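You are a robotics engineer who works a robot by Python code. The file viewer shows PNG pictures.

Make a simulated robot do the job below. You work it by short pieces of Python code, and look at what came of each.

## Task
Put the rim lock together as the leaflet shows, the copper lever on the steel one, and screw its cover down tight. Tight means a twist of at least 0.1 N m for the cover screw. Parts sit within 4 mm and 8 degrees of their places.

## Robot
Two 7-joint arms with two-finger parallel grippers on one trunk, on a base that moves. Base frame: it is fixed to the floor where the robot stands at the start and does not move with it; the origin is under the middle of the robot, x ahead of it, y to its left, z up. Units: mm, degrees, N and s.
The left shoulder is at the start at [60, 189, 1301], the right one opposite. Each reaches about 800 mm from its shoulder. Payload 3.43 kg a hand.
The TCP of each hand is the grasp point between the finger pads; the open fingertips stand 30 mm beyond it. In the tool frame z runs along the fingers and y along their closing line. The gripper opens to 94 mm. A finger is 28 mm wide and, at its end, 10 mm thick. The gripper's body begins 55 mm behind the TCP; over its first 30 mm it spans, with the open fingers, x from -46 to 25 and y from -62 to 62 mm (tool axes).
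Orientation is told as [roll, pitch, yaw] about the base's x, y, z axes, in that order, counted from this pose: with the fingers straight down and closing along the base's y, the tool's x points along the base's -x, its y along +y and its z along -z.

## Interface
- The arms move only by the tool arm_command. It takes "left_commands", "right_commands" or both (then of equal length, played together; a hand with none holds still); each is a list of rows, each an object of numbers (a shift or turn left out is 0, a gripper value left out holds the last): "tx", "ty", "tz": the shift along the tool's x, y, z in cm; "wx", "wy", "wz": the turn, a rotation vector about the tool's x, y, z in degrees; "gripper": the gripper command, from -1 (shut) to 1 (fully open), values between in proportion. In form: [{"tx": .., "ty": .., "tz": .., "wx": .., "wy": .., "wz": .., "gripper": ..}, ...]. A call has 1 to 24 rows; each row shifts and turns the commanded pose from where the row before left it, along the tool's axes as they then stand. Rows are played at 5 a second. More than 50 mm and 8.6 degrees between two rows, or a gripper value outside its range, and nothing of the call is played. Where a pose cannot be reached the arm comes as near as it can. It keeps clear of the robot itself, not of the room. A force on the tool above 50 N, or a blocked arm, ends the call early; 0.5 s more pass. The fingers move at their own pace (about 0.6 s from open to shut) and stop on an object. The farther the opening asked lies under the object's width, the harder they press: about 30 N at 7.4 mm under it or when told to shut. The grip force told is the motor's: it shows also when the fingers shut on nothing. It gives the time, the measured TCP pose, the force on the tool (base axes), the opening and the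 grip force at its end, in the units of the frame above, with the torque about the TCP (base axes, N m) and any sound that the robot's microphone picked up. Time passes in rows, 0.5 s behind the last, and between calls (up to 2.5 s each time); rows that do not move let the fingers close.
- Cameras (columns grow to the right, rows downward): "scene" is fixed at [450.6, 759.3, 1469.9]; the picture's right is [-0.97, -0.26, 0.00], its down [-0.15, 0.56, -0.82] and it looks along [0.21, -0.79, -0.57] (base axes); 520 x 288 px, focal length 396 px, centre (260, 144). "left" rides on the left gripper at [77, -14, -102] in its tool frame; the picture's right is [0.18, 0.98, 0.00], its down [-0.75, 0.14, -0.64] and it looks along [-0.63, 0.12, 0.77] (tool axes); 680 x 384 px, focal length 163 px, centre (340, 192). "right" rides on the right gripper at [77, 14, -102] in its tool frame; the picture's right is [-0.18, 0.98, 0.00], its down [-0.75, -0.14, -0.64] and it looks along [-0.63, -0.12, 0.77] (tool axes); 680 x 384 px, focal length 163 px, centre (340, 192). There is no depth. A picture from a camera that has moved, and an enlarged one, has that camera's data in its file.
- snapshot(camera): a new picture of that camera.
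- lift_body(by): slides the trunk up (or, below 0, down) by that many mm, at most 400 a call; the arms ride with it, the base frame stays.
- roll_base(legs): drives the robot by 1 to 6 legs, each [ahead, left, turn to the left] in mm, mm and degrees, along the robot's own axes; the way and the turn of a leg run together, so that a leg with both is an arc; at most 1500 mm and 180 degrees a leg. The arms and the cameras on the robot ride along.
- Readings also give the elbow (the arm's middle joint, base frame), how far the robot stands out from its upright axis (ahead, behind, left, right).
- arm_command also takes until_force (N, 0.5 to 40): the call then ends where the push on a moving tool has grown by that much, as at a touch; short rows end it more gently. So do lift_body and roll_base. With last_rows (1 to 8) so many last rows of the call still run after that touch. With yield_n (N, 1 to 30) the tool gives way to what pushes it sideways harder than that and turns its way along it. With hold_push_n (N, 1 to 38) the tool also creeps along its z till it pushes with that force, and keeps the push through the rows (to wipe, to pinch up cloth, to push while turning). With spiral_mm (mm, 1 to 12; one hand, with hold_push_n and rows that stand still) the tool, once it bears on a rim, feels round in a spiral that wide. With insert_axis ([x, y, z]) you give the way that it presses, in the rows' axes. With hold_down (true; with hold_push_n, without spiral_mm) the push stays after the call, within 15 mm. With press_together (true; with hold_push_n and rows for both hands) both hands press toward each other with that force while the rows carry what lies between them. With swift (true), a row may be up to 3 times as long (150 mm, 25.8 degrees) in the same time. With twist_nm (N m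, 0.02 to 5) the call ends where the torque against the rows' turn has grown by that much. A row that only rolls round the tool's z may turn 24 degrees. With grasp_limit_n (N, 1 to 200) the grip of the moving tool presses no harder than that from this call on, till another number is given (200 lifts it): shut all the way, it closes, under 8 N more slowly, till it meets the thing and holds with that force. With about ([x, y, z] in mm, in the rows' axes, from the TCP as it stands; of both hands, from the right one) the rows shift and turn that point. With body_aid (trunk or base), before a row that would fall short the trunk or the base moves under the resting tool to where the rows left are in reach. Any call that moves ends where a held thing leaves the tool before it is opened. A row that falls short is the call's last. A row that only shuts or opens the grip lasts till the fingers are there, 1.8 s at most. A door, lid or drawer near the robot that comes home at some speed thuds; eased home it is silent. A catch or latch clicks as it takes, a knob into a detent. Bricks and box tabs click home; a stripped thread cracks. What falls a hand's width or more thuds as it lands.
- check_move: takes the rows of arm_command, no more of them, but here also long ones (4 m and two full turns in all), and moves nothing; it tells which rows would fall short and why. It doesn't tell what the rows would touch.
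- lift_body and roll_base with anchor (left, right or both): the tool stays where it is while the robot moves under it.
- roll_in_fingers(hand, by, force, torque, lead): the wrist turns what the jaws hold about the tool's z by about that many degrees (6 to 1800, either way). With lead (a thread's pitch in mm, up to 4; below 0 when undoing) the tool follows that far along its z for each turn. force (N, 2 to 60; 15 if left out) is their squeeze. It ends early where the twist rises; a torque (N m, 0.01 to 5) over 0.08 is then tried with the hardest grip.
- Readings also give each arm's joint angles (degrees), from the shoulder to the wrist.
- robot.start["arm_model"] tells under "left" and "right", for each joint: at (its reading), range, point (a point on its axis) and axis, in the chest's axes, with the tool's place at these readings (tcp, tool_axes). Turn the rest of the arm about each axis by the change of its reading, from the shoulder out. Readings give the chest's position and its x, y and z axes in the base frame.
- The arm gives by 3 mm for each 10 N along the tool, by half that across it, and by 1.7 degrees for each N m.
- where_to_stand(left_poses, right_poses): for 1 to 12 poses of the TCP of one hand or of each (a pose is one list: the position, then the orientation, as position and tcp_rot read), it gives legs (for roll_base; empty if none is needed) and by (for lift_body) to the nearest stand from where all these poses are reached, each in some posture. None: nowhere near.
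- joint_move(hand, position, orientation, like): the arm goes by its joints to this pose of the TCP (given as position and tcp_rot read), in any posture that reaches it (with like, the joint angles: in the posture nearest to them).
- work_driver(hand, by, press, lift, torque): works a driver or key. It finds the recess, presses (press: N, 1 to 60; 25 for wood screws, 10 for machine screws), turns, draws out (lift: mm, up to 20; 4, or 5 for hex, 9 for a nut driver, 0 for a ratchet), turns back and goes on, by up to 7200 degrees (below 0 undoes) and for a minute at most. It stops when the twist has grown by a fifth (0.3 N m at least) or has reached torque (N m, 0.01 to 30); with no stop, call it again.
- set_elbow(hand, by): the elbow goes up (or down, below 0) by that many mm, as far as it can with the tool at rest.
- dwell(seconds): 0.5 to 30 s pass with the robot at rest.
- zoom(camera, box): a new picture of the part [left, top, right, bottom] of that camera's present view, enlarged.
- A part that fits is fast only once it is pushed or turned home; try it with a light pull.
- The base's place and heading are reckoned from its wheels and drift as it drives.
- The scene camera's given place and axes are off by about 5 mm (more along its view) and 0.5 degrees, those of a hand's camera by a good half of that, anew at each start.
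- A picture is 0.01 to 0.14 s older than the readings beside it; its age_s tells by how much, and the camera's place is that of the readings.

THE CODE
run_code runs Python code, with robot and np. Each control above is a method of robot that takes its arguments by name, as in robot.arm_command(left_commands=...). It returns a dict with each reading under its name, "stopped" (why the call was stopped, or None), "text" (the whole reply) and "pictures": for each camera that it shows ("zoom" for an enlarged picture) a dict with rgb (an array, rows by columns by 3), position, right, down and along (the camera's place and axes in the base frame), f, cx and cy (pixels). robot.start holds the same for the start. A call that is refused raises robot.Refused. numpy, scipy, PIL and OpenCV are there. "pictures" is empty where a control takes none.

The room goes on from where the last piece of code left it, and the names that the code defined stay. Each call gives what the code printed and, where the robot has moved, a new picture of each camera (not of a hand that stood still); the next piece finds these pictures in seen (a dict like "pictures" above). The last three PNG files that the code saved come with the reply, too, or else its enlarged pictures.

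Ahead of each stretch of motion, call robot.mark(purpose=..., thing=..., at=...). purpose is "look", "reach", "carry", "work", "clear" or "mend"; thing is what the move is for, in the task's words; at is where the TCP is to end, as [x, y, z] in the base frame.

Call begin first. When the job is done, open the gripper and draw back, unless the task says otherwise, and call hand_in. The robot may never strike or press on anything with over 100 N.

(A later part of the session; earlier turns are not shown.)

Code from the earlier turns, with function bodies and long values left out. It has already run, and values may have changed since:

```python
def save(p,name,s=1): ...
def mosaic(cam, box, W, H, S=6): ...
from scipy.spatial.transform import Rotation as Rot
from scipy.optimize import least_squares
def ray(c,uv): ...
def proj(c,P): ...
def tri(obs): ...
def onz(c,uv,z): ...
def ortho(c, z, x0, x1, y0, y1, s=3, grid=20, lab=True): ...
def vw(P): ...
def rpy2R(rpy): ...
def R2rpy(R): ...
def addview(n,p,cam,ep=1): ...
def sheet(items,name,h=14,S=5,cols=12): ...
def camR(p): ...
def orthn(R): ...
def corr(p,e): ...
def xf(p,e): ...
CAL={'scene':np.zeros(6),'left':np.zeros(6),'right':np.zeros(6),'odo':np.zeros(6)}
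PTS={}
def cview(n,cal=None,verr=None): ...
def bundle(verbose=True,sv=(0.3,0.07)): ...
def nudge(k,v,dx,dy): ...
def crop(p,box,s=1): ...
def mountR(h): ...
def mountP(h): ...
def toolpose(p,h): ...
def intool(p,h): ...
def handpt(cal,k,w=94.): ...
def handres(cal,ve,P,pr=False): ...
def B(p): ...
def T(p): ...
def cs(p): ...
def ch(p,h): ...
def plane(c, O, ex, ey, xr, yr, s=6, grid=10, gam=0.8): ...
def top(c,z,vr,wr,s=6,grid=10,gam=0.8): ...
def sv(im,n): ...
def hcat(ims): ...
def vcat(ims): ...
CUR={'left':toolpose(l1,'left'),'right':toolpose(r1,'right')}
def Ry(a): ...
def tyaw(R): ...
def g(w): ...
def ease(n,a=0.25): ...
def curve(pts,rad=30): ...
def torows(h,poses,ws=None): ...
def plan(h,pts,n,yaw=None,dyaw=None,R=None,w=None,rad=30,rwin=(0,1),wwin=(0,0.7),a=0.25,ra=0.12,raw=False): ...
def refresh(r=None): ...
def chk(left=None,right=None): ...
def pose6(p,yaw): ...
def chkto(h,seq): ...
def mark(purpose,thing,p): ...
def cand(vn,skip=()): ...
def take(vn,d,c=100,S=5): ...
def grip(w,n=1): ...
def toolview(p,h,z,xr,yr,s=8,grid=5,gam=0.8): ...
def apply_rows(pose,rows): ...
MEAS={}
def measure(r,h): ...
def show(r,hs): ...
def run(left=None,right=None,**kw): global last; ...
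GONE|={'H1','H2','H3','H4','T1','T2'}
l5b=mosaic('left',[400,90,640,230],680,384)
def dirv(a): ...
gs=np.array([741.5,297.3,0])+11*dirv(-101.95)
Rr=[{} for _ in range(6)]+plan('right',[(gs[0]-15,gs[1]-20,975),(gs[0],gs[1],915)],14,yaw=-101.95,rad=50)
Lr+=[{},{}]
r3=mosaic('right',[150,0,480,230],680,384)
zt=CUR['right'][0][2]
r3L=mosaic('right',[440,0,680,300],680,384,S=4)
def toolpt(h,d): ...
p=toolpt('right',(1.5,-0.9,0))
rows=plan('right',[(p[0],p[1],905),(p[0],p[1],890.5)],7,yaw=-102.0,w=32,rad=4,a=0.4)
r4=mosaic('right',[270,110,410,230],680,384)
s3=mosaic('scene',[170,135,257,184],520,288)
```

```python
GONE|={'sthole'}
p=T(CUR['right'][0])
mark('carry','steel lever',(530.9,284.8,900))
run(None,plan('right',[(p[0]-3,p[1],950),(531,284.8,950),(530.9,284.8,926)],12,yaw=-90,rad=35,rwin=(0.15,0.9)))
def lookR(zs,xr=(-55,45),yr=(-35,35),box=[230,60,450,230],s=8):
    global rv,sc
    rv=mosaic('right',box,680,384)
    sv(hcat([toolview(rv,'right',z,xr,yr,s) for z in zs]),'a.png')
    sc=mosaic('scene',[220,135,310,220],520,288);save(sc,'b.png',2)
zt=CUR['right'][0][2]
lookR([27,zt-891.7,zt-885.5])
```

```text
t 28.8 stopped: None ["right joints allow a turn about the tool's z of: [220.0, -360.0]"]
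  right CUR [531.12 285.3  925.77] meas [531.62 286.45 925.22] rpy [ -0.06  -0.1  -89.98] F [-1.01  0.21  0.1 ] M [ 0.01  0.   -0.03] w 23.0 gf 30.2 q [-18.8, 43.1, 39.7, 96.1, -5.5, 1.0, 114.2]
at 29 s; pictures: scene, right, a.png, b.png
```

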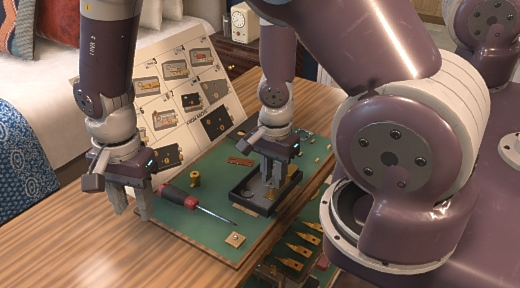

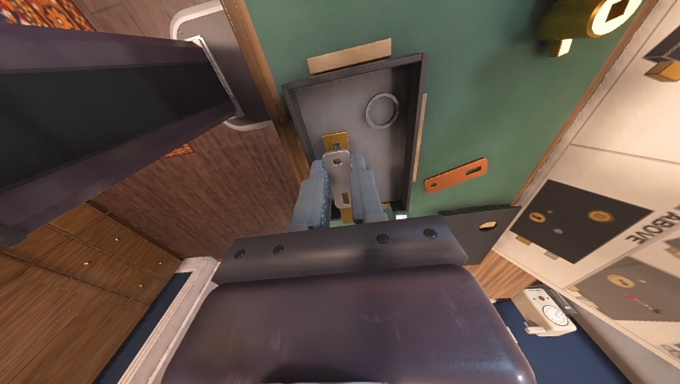

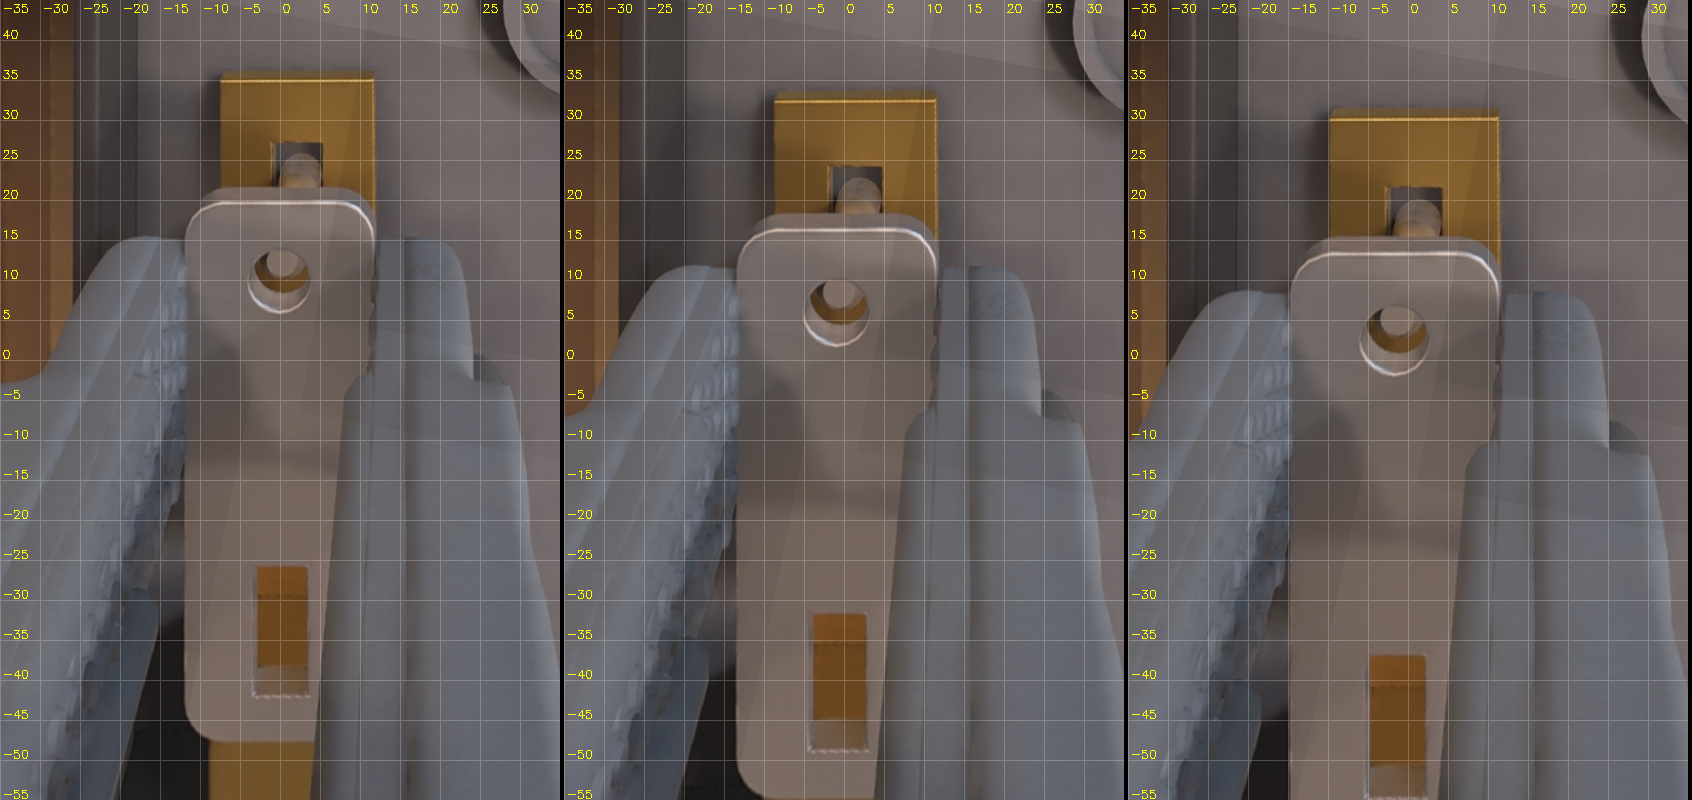

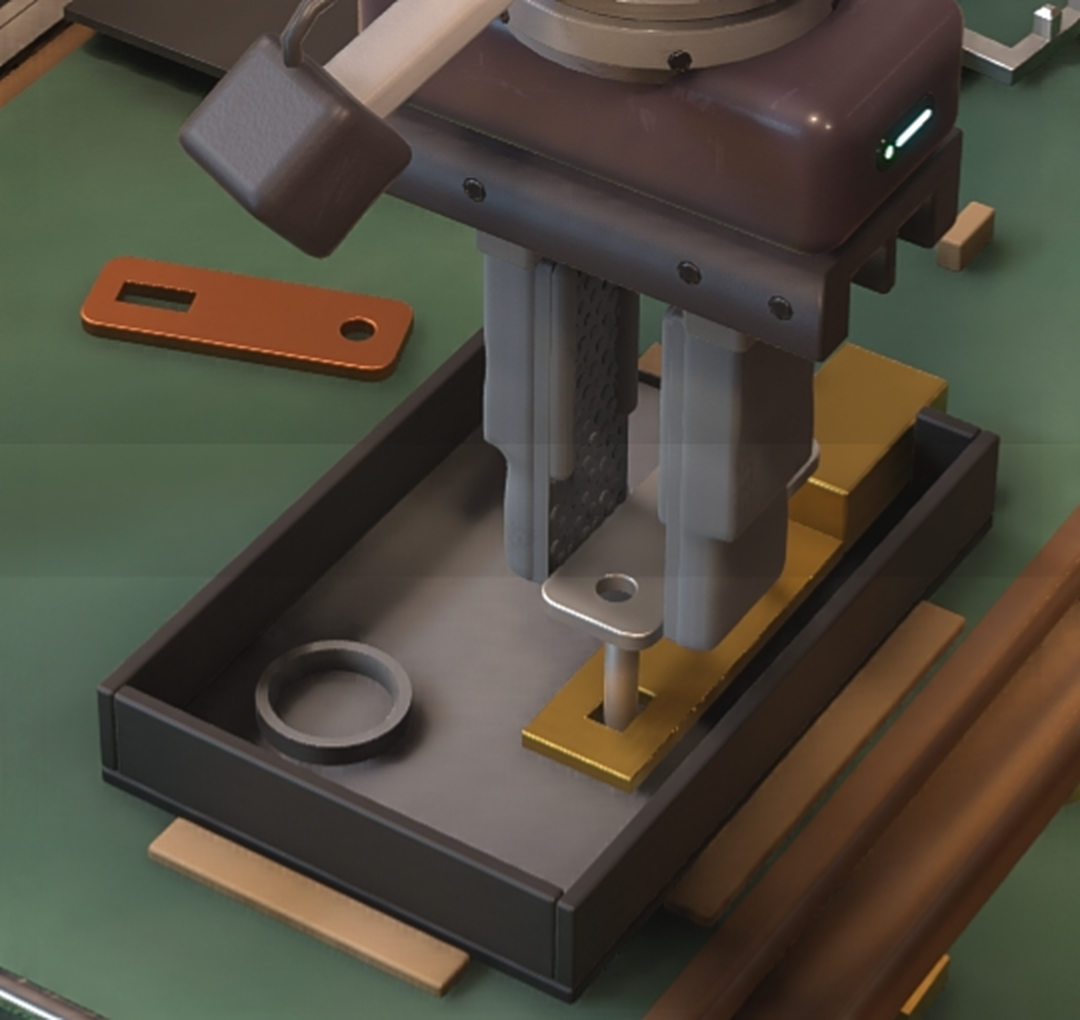

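```python
def tooluv(p,h,P): return proj(corr(intool(p,h),CAL[h]),P)
def locate(h,hobs=(),sobs=(),prior=1.0,pr=True):
    # hobs: (world point, tool-frame point on its ray); sobs: (scene pic, tool point, uv)
    p0,R0_=CUR[h][0],MEAS[h][1];cam=corr(intool(dict(f=978,cx=0,cy=0),h),CAL[h])
    def res(x):
        p=p0+x[:3];R=Rot.from_rotvec(x[3:],degrees=True).as_matrix()@R0_;r=[x[:3]/prior,x[3:]/0.08]
        for Pw,Pt in hobs: r.append(proj(cam,R.T@(Pw-p))-proj(cam,np.array(Pt,float)))
        for pic,Pt,uv in sobs: r.append(proj(cs(pic),p+R@np.array(Pt,float))-uv)
        return np.concatenate(r)
    s=least_squares(res,np.zeros(6),loss='soft_l1',f_scale=2)
    p=p0+s.x[:3];R=Rot.from_rotvec(s.x[3:],degrees=True).as_matrix()@R0_
    if pr:print('located',T(p),R2rpy(R)+[0,0,17.3],'res',s.fun[6:].round(1))
    return p,R
def h2(uv,s=2): return (np.array(uv)+0.5)/s-0.5
so=[(sc,handpt(CAL,k),h2(uv)) for k,uv in {'s+b':(473,189),'s-b':(688,272),'s-a':(780,307)}.items()]+[(sc,(10,-0.1,27),h2((616,587)))]
p_,R_=locate('right',[(PTS['pin'],(8.4,-0.5,34.07))],so)
print('pin in tool',R_.T@(PTS['pin']-p_))
sv(hcat([top(cs(sc),881,(510,550),(180,250),8,5),top(cs(sc),869.4,(510,550),(270,320),8,5)]),'a.png')
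sv(hcat([toolview(rv,'right',p_[2]-869.4,(-70,45),(-20,20)),toolview(rv,'right',p_[2]-881,(-70,45),(-20,20))]),'b.png')
```

```text
located [531.2  285.95 925.74] [ -0.02  -0.01 -89.97] res [ 0.6 -2.9 -0.7  0.5 -0.8  0.6 -1.1  0.7 -0.9  0.6]
pin in tool [ 8.89 -0.3  34.05]
at 29 s; pictures: a.png, b.png
```

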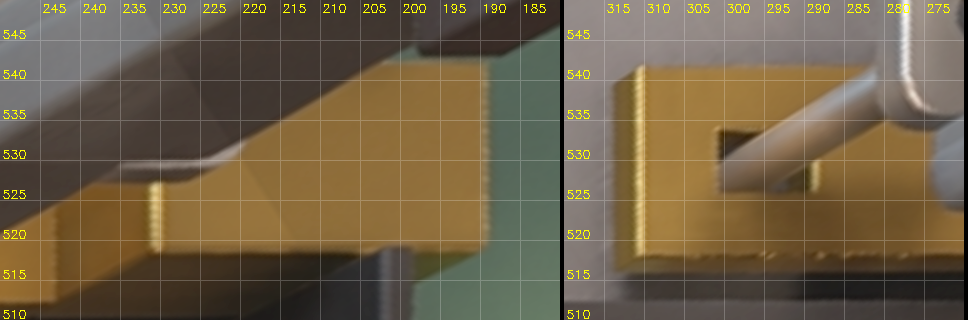

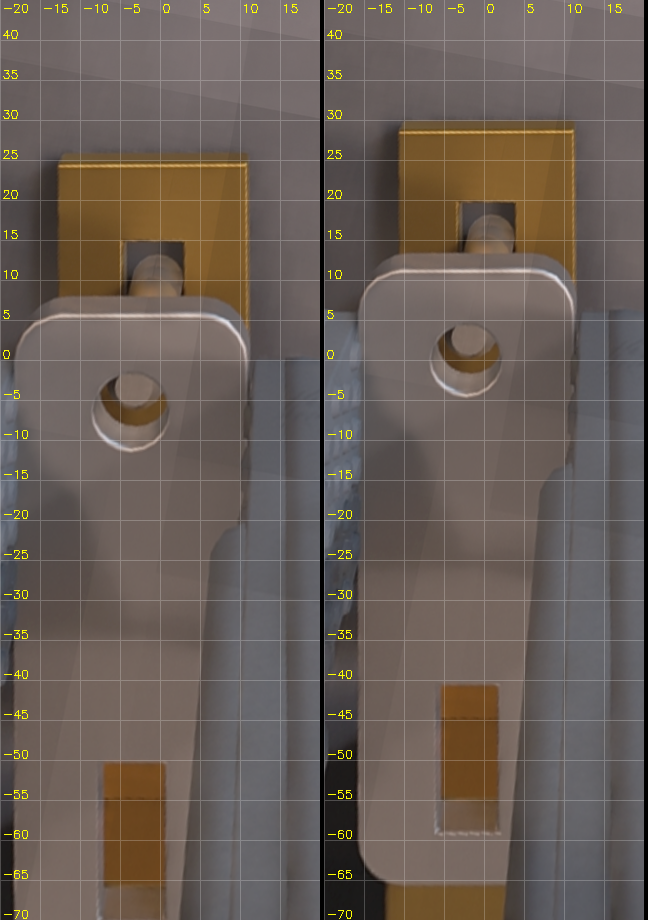

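```python
CUR['right']=(p_,CUR['right'][1])
p=toolpt('right',(-1.4,-0.45,0))
run(None,plan('right',[(p[0],p[1],924.5),(p[0],p[1],898)],10,rad=1.5,a=0.35),until_force=5)
zt=CUR['right'][0][2]
lookR([27,zt-891.7])
```

```text
t 31.5 stopped: stopped in row 10 (right hand): the force on the tool changed by as much as was asked; the commanded pose now lies on the row's line, as far along as the tool got ["right joints allow a turn about the tool's z of: [220.0, -360.0]", "stopped in row 10 (right hand): the force on the tool changed by as much as was asked; the commanded pose now lies on the row's line, as far along as the tool got"]
  right CUR [529.84 284.05 899.52] meas [529.84 284.05 899.52] rpy [ -0.05   0.05 -90.01] F [ 0.1   0.35 -0.5 ] M [-0.01 -0.03  0.  ] w 23.0 gf 29.5 q [-18.3, 46.9, 43.6, 89.7, -1.6, -0.2, 110.0]
at 32 s; pictures: scene, right, a.png, b.png
```

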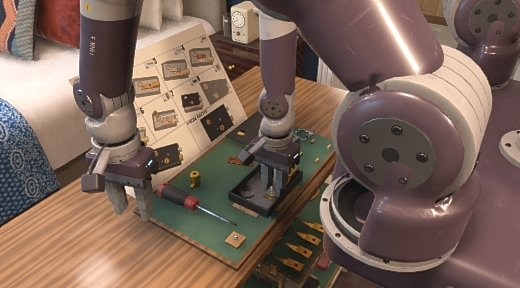

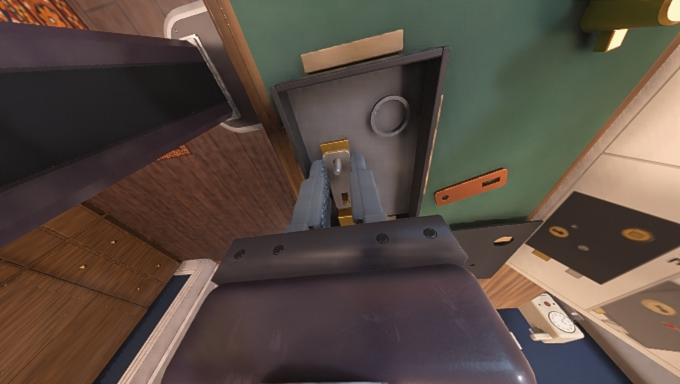

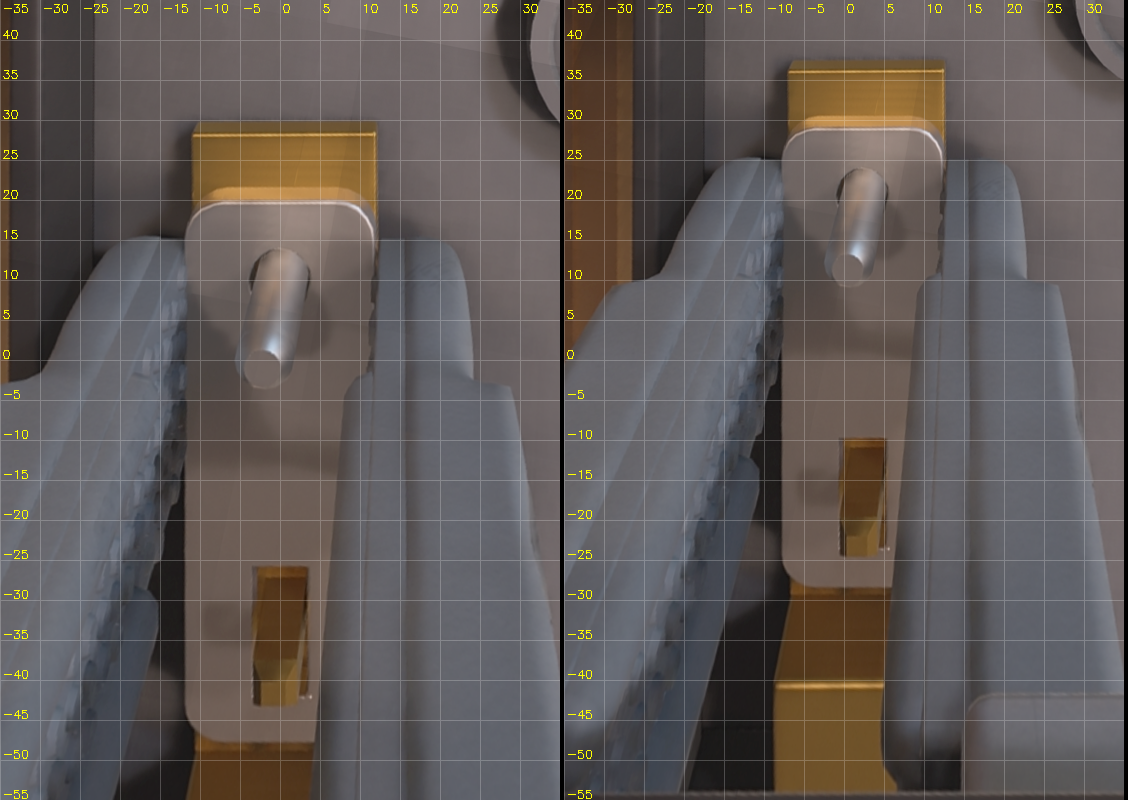

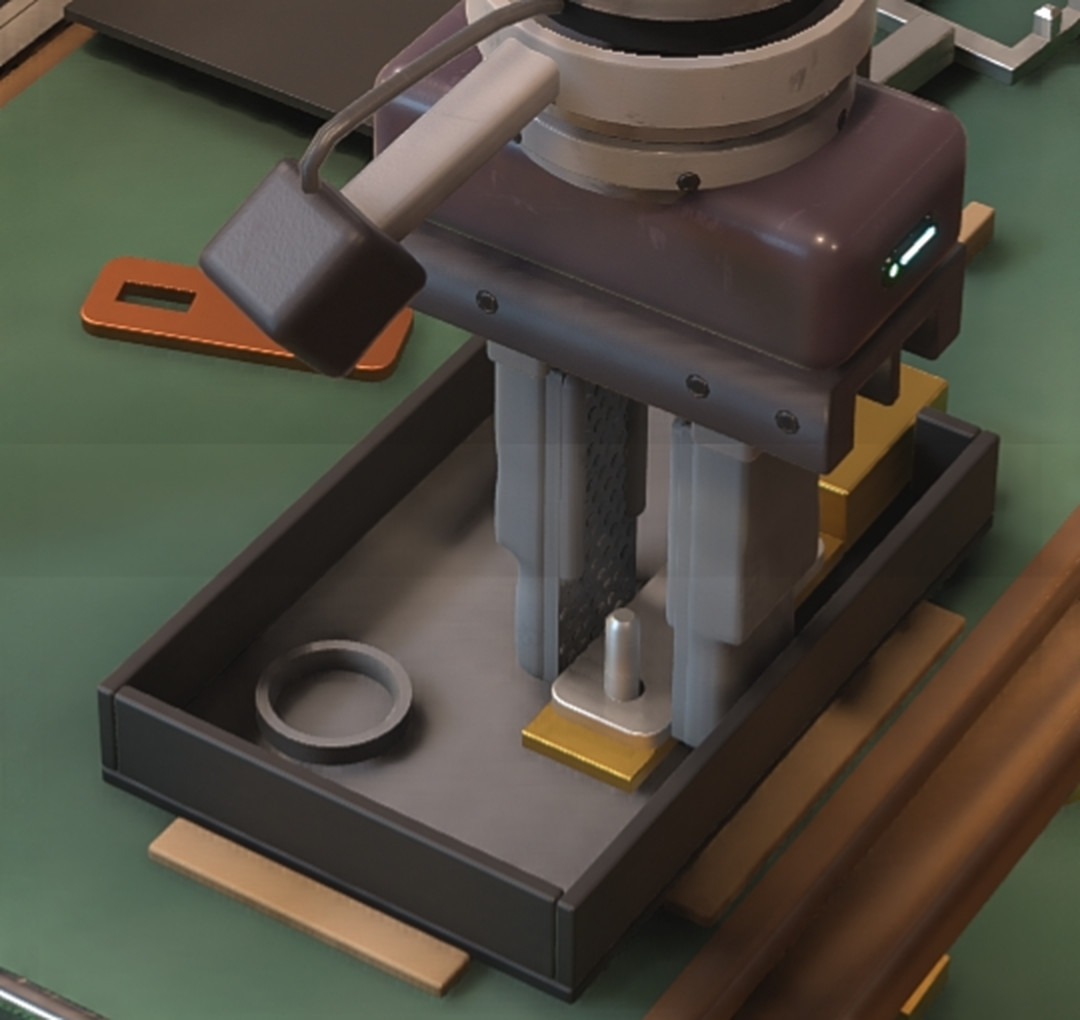

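```python
CUR['right']=(B((530.5,284.2,899.7)),CUR['right'][1])
p=T(CUR['right'][0]);gs=np.array([638.3,223.7,0])+10.5*dirv(18.2)
mark('clear','steel lever',(p[0],p[1],935))
poses,ws=plan('right',[(p[0],p[1],960),(gs[0],gs[1],960),(gs[0],gs[1],914)],20,yaw=18.2,rad=28,rwin=(0.25,1),ra=0.1,raw=True)
ws[7]=33
rows=torows('right',poses,ws)
print([T(q)[2].round() for q,_ in poses])
run(None,grip(27))
mark('reach','copper lever',(gs[0],gs[1],892.3))
run(None,rows)
zt=CUR['right'][0][2]
lookR([zt-865.5])
```

```text
[np.float64(902.0), np.float64(908.0), np.float64(917.0), np.float64(929.0), np.float64(942.0), np.float64(953.0), np.float64(959.0), np.float64(960.0), np.float64(960.0), np.float64(960.0), np.float64(960.0), np.float64(960.0), np.float64(960.0), np.float64(959.0), np.float64(954.0), np.float64(943.0), np.float64(931.0), np.float64(922.0), np.float64(916.0), np.float64(914.0)]
t 32.1 stopped: None ["right joints allow a turn about the tool's z of: [220.0, -360.0]"]
  right CUR [530.01 283.97 899.84] meas [528.86 283.45 900.18] rpy [  0.04   0.1  -90.01] F [ 0.27  0.82 -0.7 ] M [ 0.02 -0.03  0.  ] w 27.2 gf 0.1 q [-18.4, 46.8, 43.7, 89.9, -1.5, -0.3, 109.9]
t 36.5 stopped: None ["right joints allow a turn about the tool's z of: [180.0, -160.0]"]
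  right CUR [647.79 226.72 914.02] meas [647.84 226.66 913.57] rpy [-0.02  0.13 18.09] F [-0.18  0.26 -0.4 ] M [-0.01  0.02 -0.01] w 33.3 gf 0.0 q [-5.5, 53.4, 36.8, 69.7, -0.4, 20.0, -12.2]
at 37 s; pictures: scene, right, a.png, b.png
```

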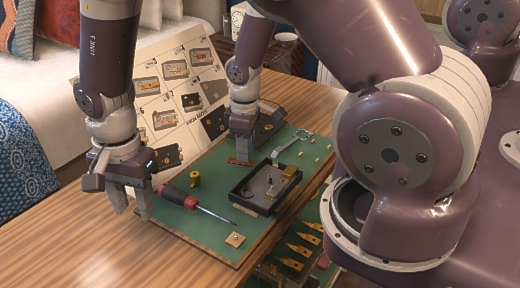

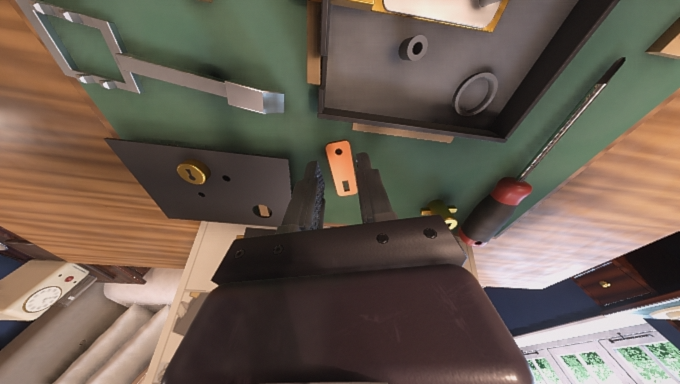

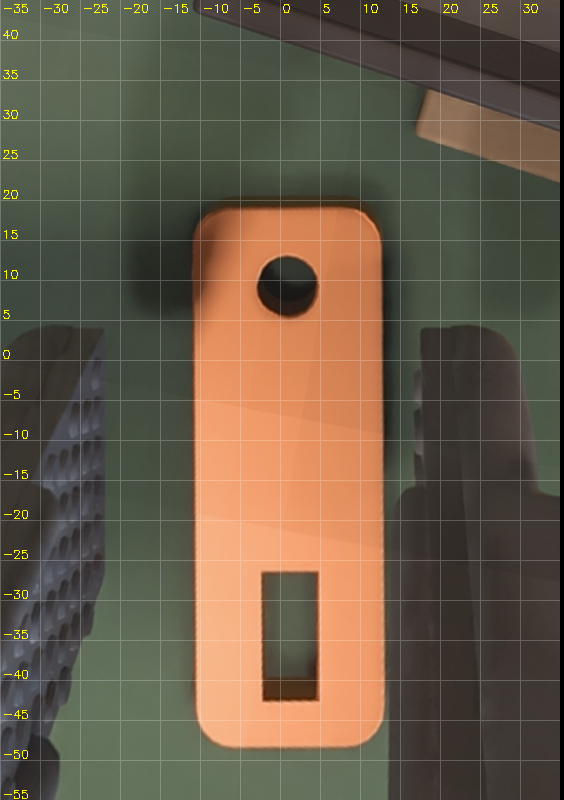

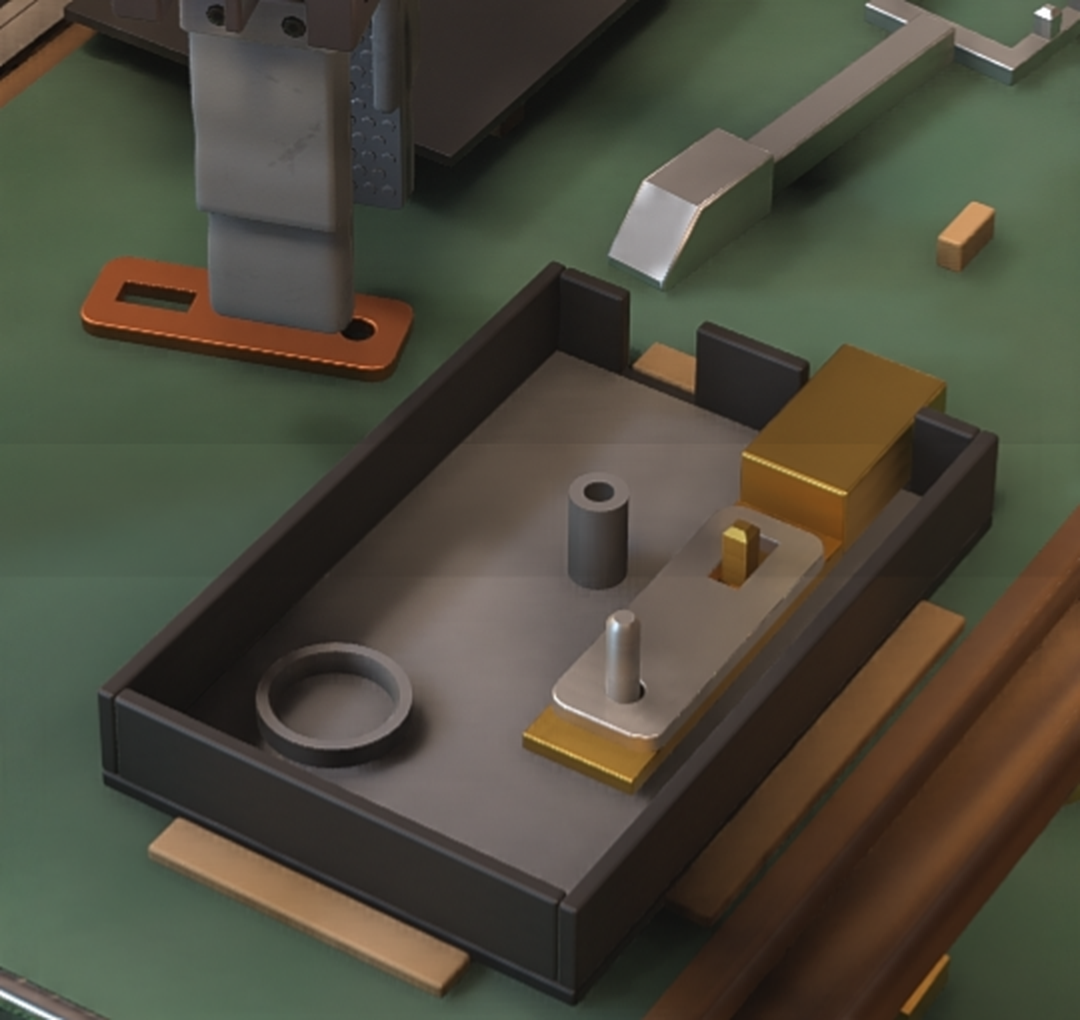

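```python
r5=mosaic('right',[0,0,640,250],680,384);addview('r5',r5,'right')
p=toolpt('right',(-1.0,1.05,0))
rows=plan('right',[(p[0],p[1],906),(p[0],p[1],890.5)],7,yaw=18.5,rad=4,a=0.4)
run(None,rows+[{'tz':-0.04},{'gripper':-1}],until_force=3,last_rows=2)
rv=mosaic('right',[270,110,410,230],680,384)
sv(toolview(rv,'right',27,(-55,45),(-30,30)),'a.png')
save(crop(r5,(0,0,1900,1400),0.8),'b.png')
```

```text
t 39.1 stopped: None ["right joints allow a turn about the tool's z of: [180.0, -160.0]", 'a touch in row 8; it went on from row 9']
  right CUR [648.15 227.61 891.14] meas [647.52 226.63 891.7 ] rpy [ 0.    0.3  18.45] F [ 0.02 -0.73  0.5 ] M [-0.02 -0.02  0.  ] w 23.6 gf 30.4 q [-5.7, 57.8, 36.3, 66.6, -0.5, 19.4, -12.3]
at 39 s; pictures: scene, right, a.png, b.png
```

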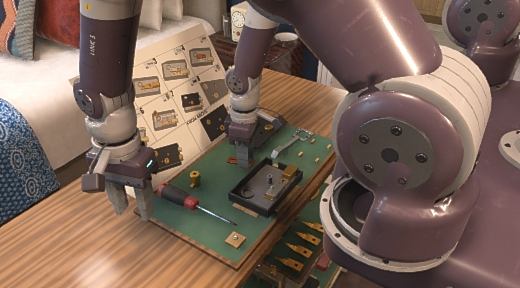

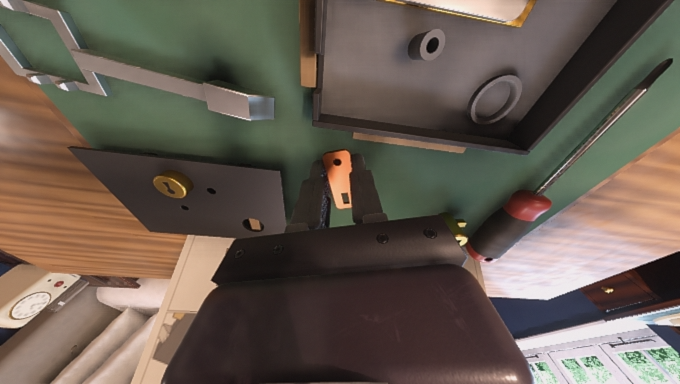

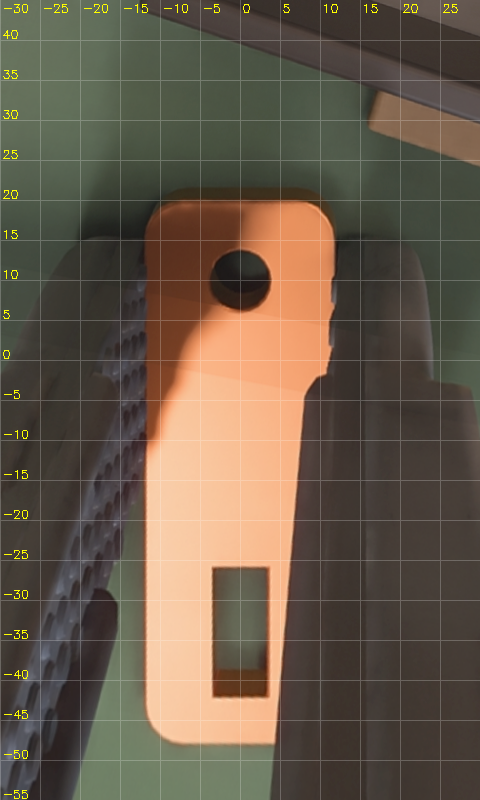

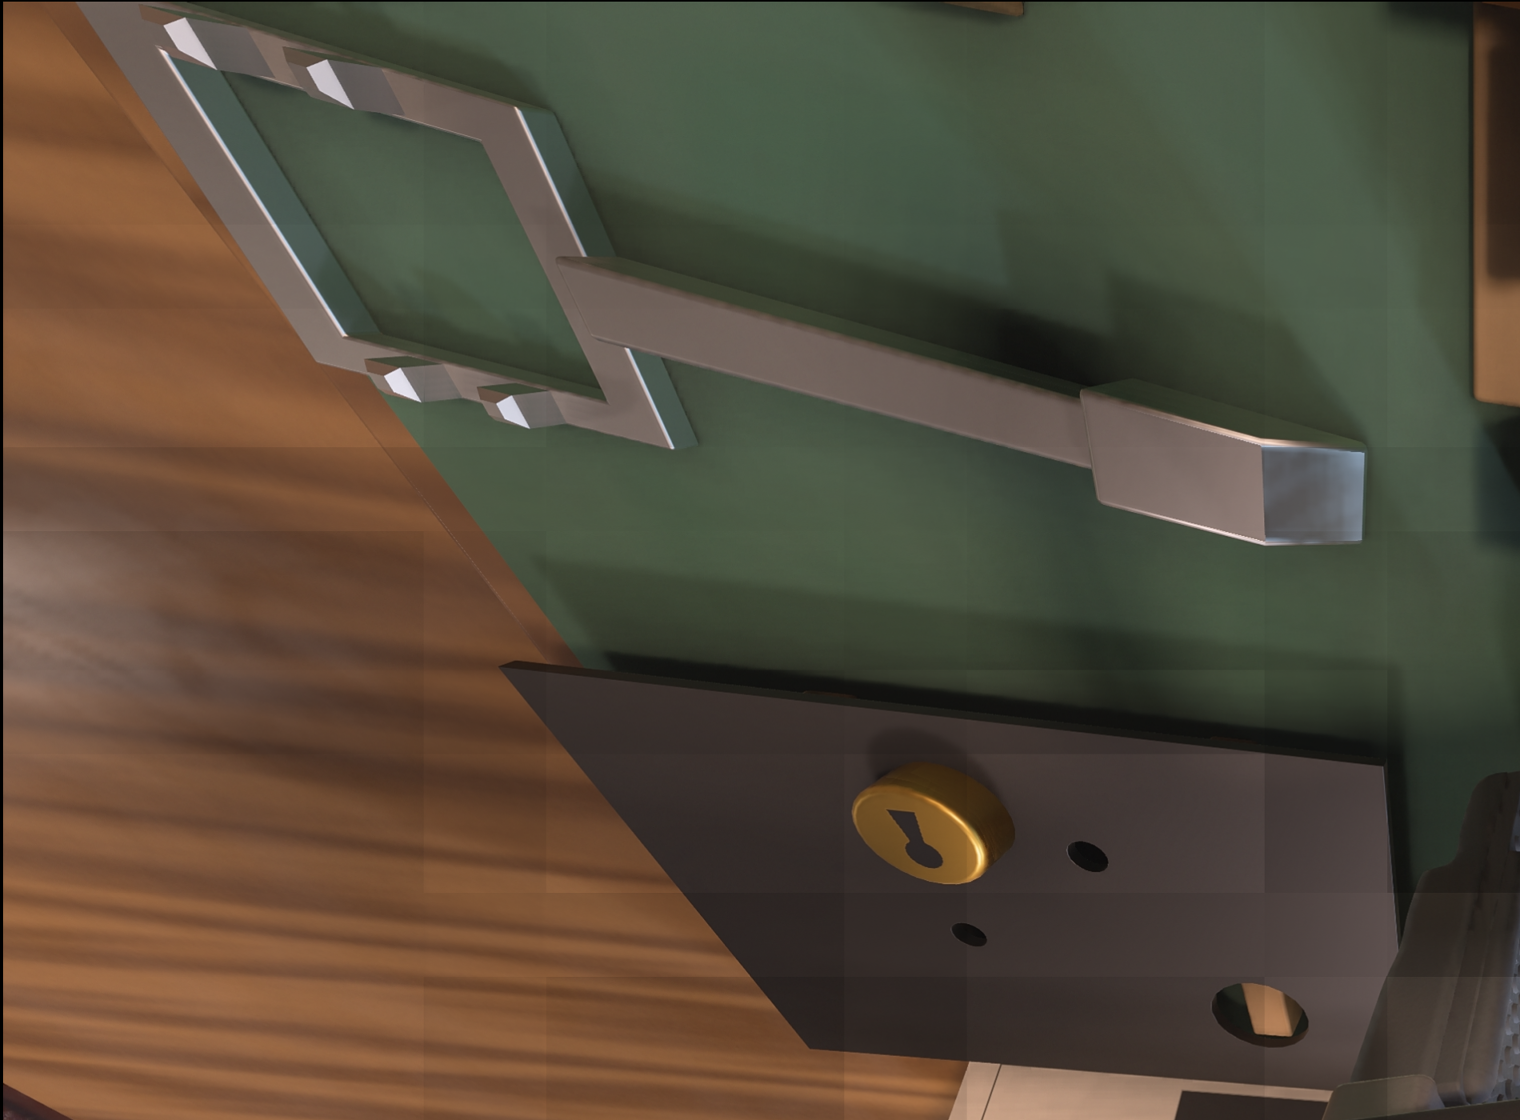

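```python
p=T(CUR['right'][0]);CUR['right']=(B((p[0],p[1],891.9)),CUR['right'][1])
mark('carry','copper lever',(530.7,284.6,903.5))
run(None,plan('right',[(p[0],p[1],952),(531,284.6,952),(530.8,284.6,926)],16,yaw=-90,rad=35,rwin=(0.06,1),ra=0.1))
zt=CUR['right'][0][2]
lookR([27,zt-891.7,zt-873])
```

```text
t 42.8 stopped: None ["right joints allow a turn about the tool's z of: [220.0, -360.0]"]
  right CUR [530.68 284.89 926.11] meas [530.4  285.57 926.37] rpy [  0.03  -0.03 -89.95] F [-0.15  0.48 -0.6 ] M [0.01 0.01 0.02] w 23.6 gf 30.4 q [-18.6, 37.2, 51.0, 87.9, -1.7, 3.8, 110.2]
at 43 s; pictures: scene, right, a.png, b.png
```

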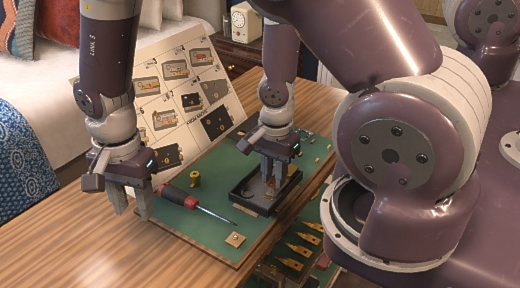

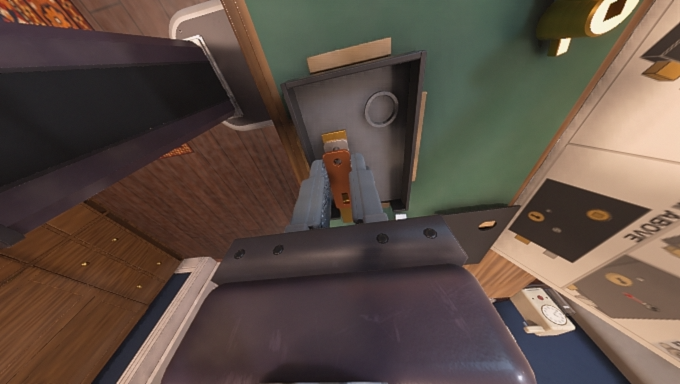

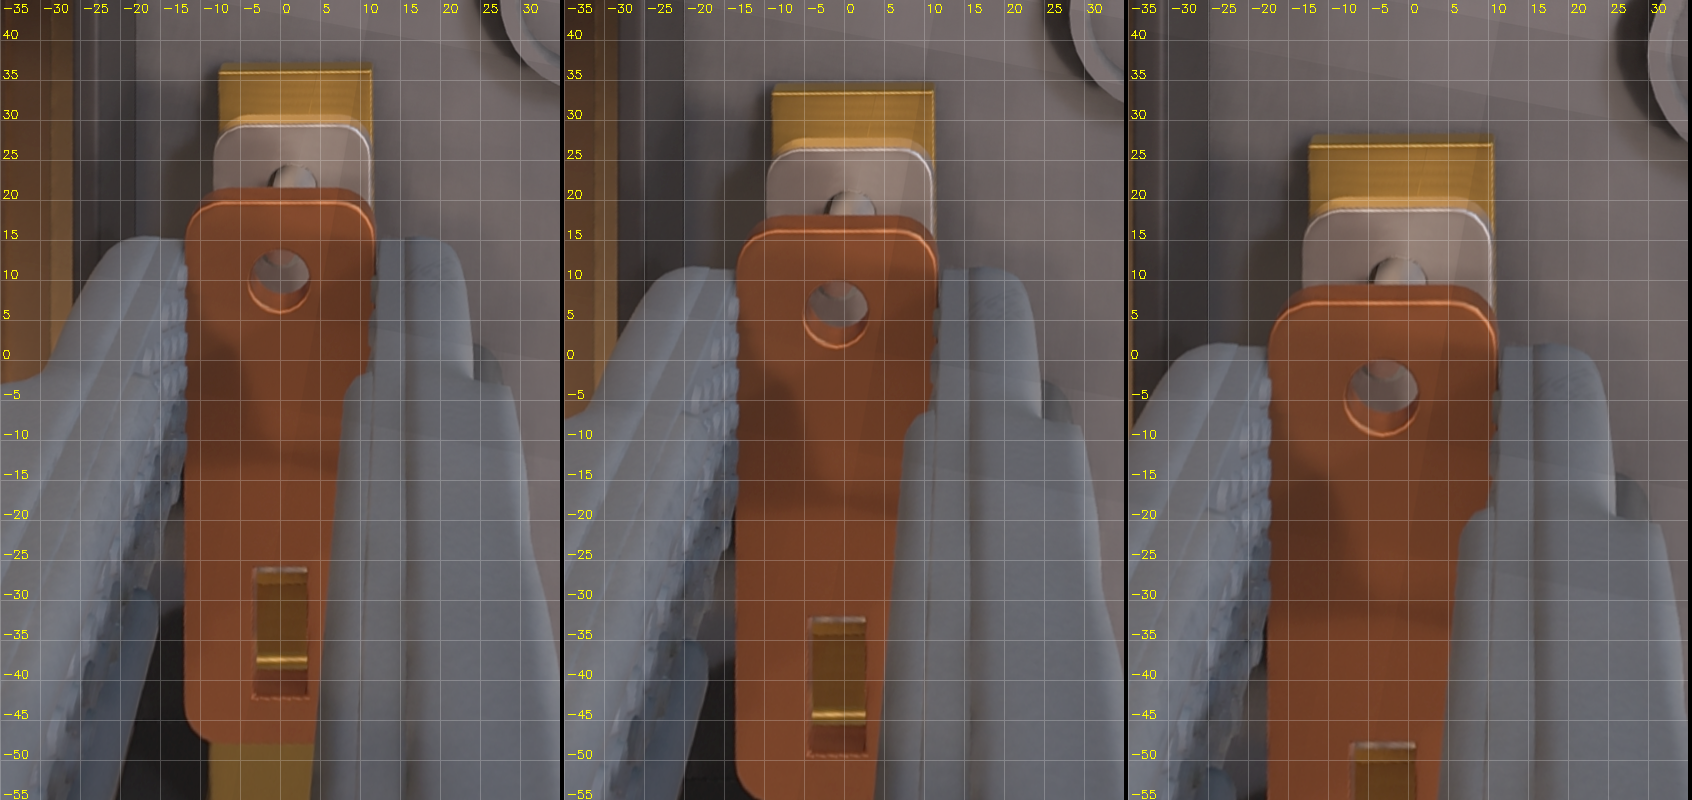

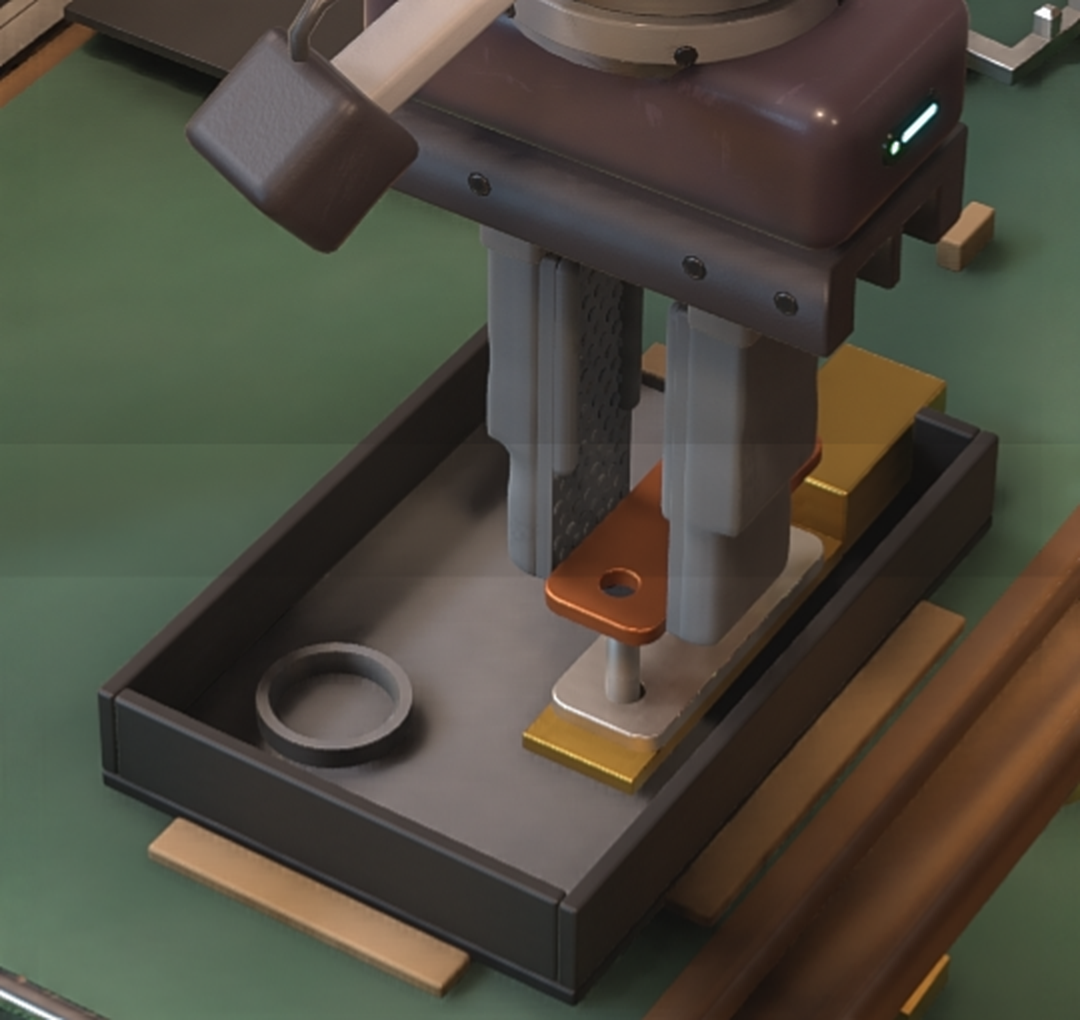

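```python
p=toolpt('right',(0.1,-0.35,0))
run(None,plan('right',[(p[0],p[1],924.5),(p[0],p[1],901.5)],9,rad=1.5,a=0.35),until_force=5)
zt=CUR['right'][0][2]
lookR([27,zt-891.7])
```

```text
t 44.2 stopped: stopped in row 4 (right hand): the force on the tool changed by as much as was asked; the commanded pose now lies on the row's line, as far along as the tool got ["right joints allow a turn about the tool's z of: [220.0, -360.0]", "stopped in row 4 (right hand): the force on the tool changed by as much as was asked; the commanded pose now lies on the row's line, as far along as the tool got"]
  right CUR [530.83 285.48 919.94] meas [530.83 285.48 919.94] rpy [  0.04   0.08 -89.77] F [-0.28  0.23 -0.4 ] M [-0.    0.01  0.01] w 23.6 gf 30.3 q [-18.6, 38.4, 51.1, 87.0, -1.7, 3.4, 110.1]
at 44 s; pictures: scene, right, a.png, b.png
```

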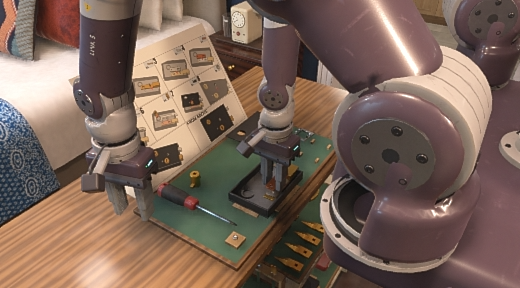

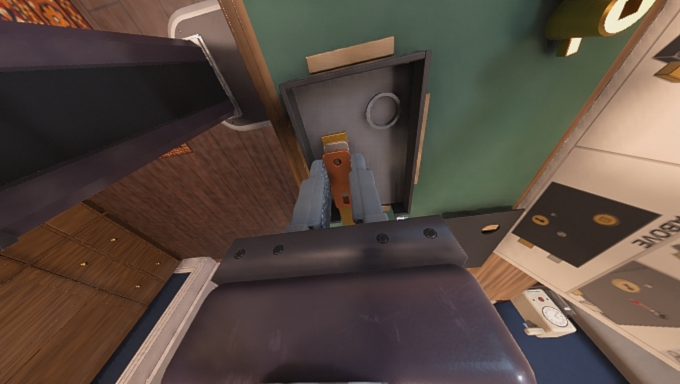

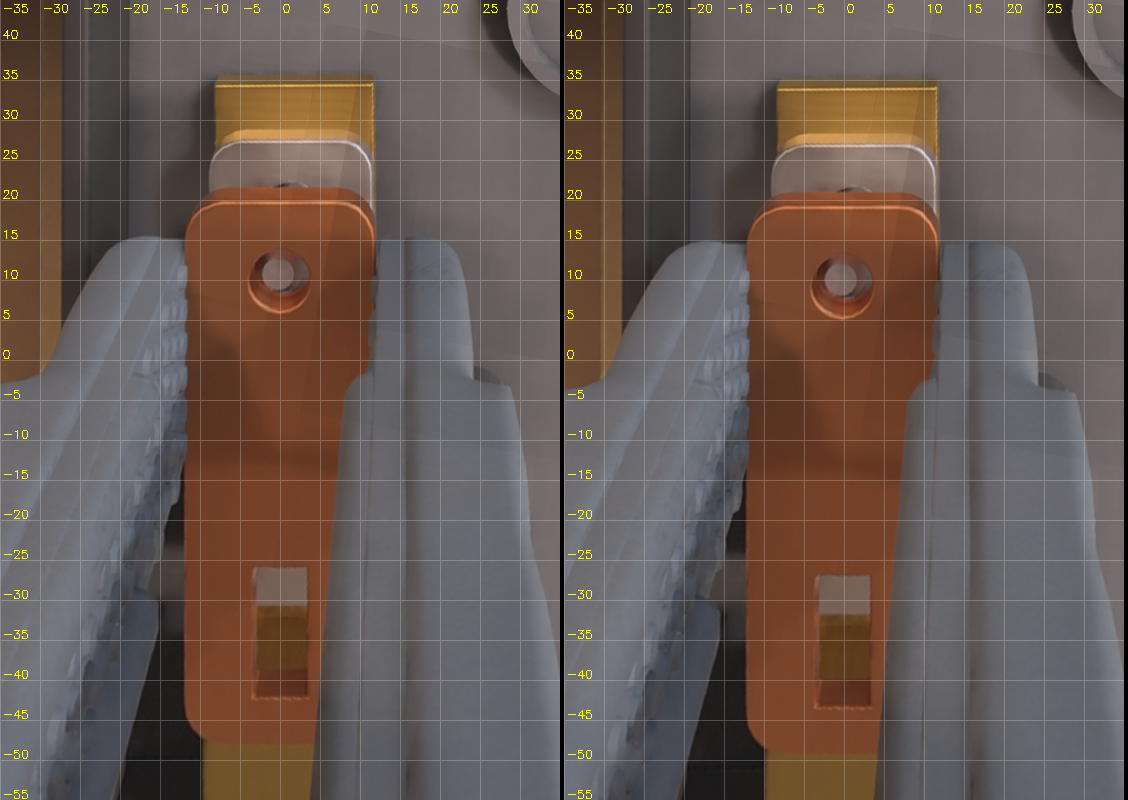

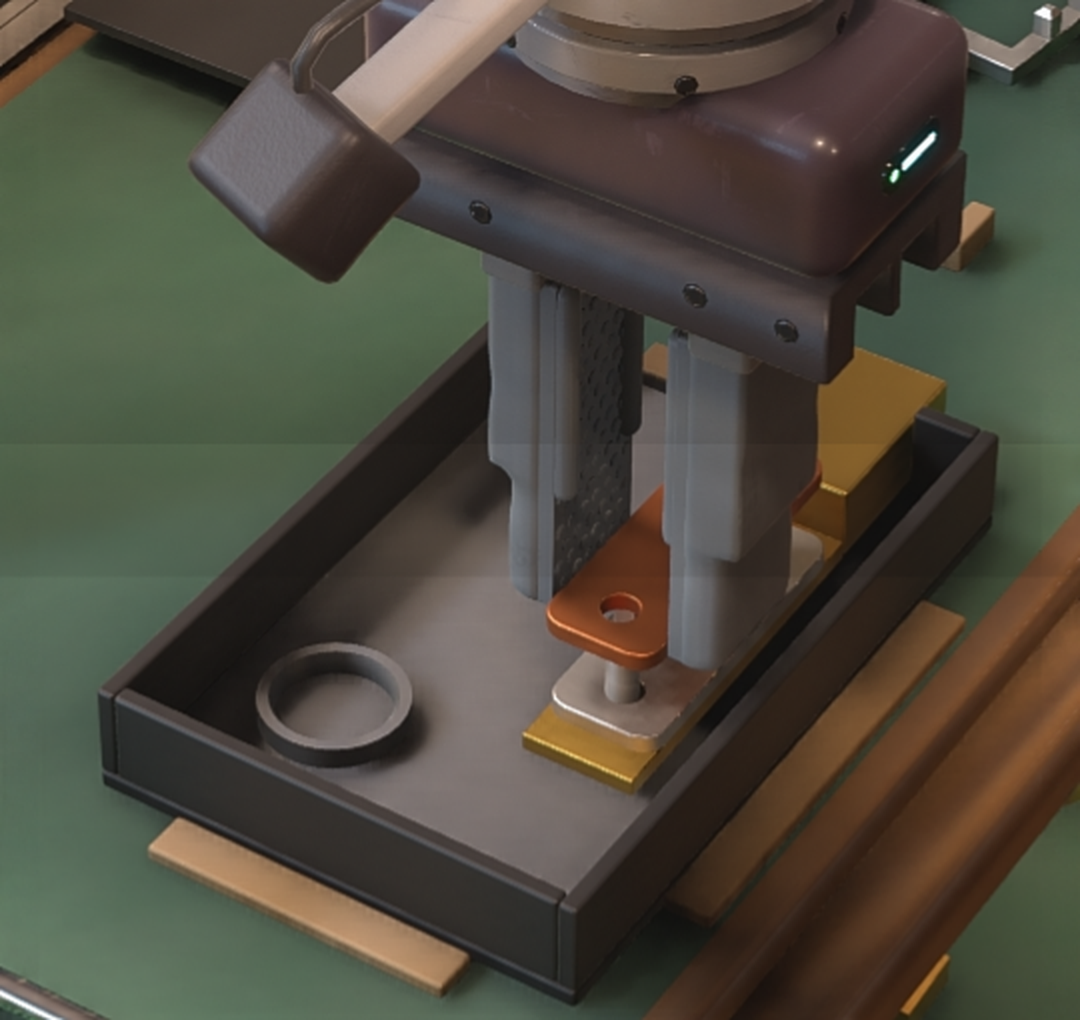

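```python
p=toolpt('right',(0,-0.35,0))
run(None,plan('right',[(p[0],p[1],p[2]-0.3),(p[0],p[1],901.5)],7,rad=0.5,a=0.35),until_force=7)
zt=CUR['right'][0][2]
lookR([27,zt-891.7])
```

```text
t 46.5 stopped: stopped in row 7 (right hand): the force on the tool changed by as much as was asked; the commanded pose now lies on the row's line, as far along as the tool got ["right joints allow a turn about the tool's z of: [220.0, -360.0]", "stopped in row 7 (right hand): the force on the tool changed by as much as was asked; the commanded pose now lies on the row's line, as far along as the tool got"]
  right CUR [529.44 285.07 904.41] meas [529.44 285.07 904.41] rpy [  0.13  -0.04 -89.76] F [ 0.6   0.08 -1.  ] M [ 0.03 -0.01 -0.03] w 23.6 gf 30.0 q [-18.6, 41.5, 51.7, 84.5, -2.2, 2.2, 110.6]
at 46 s; pictures: scene, right, a.png, b.png
```

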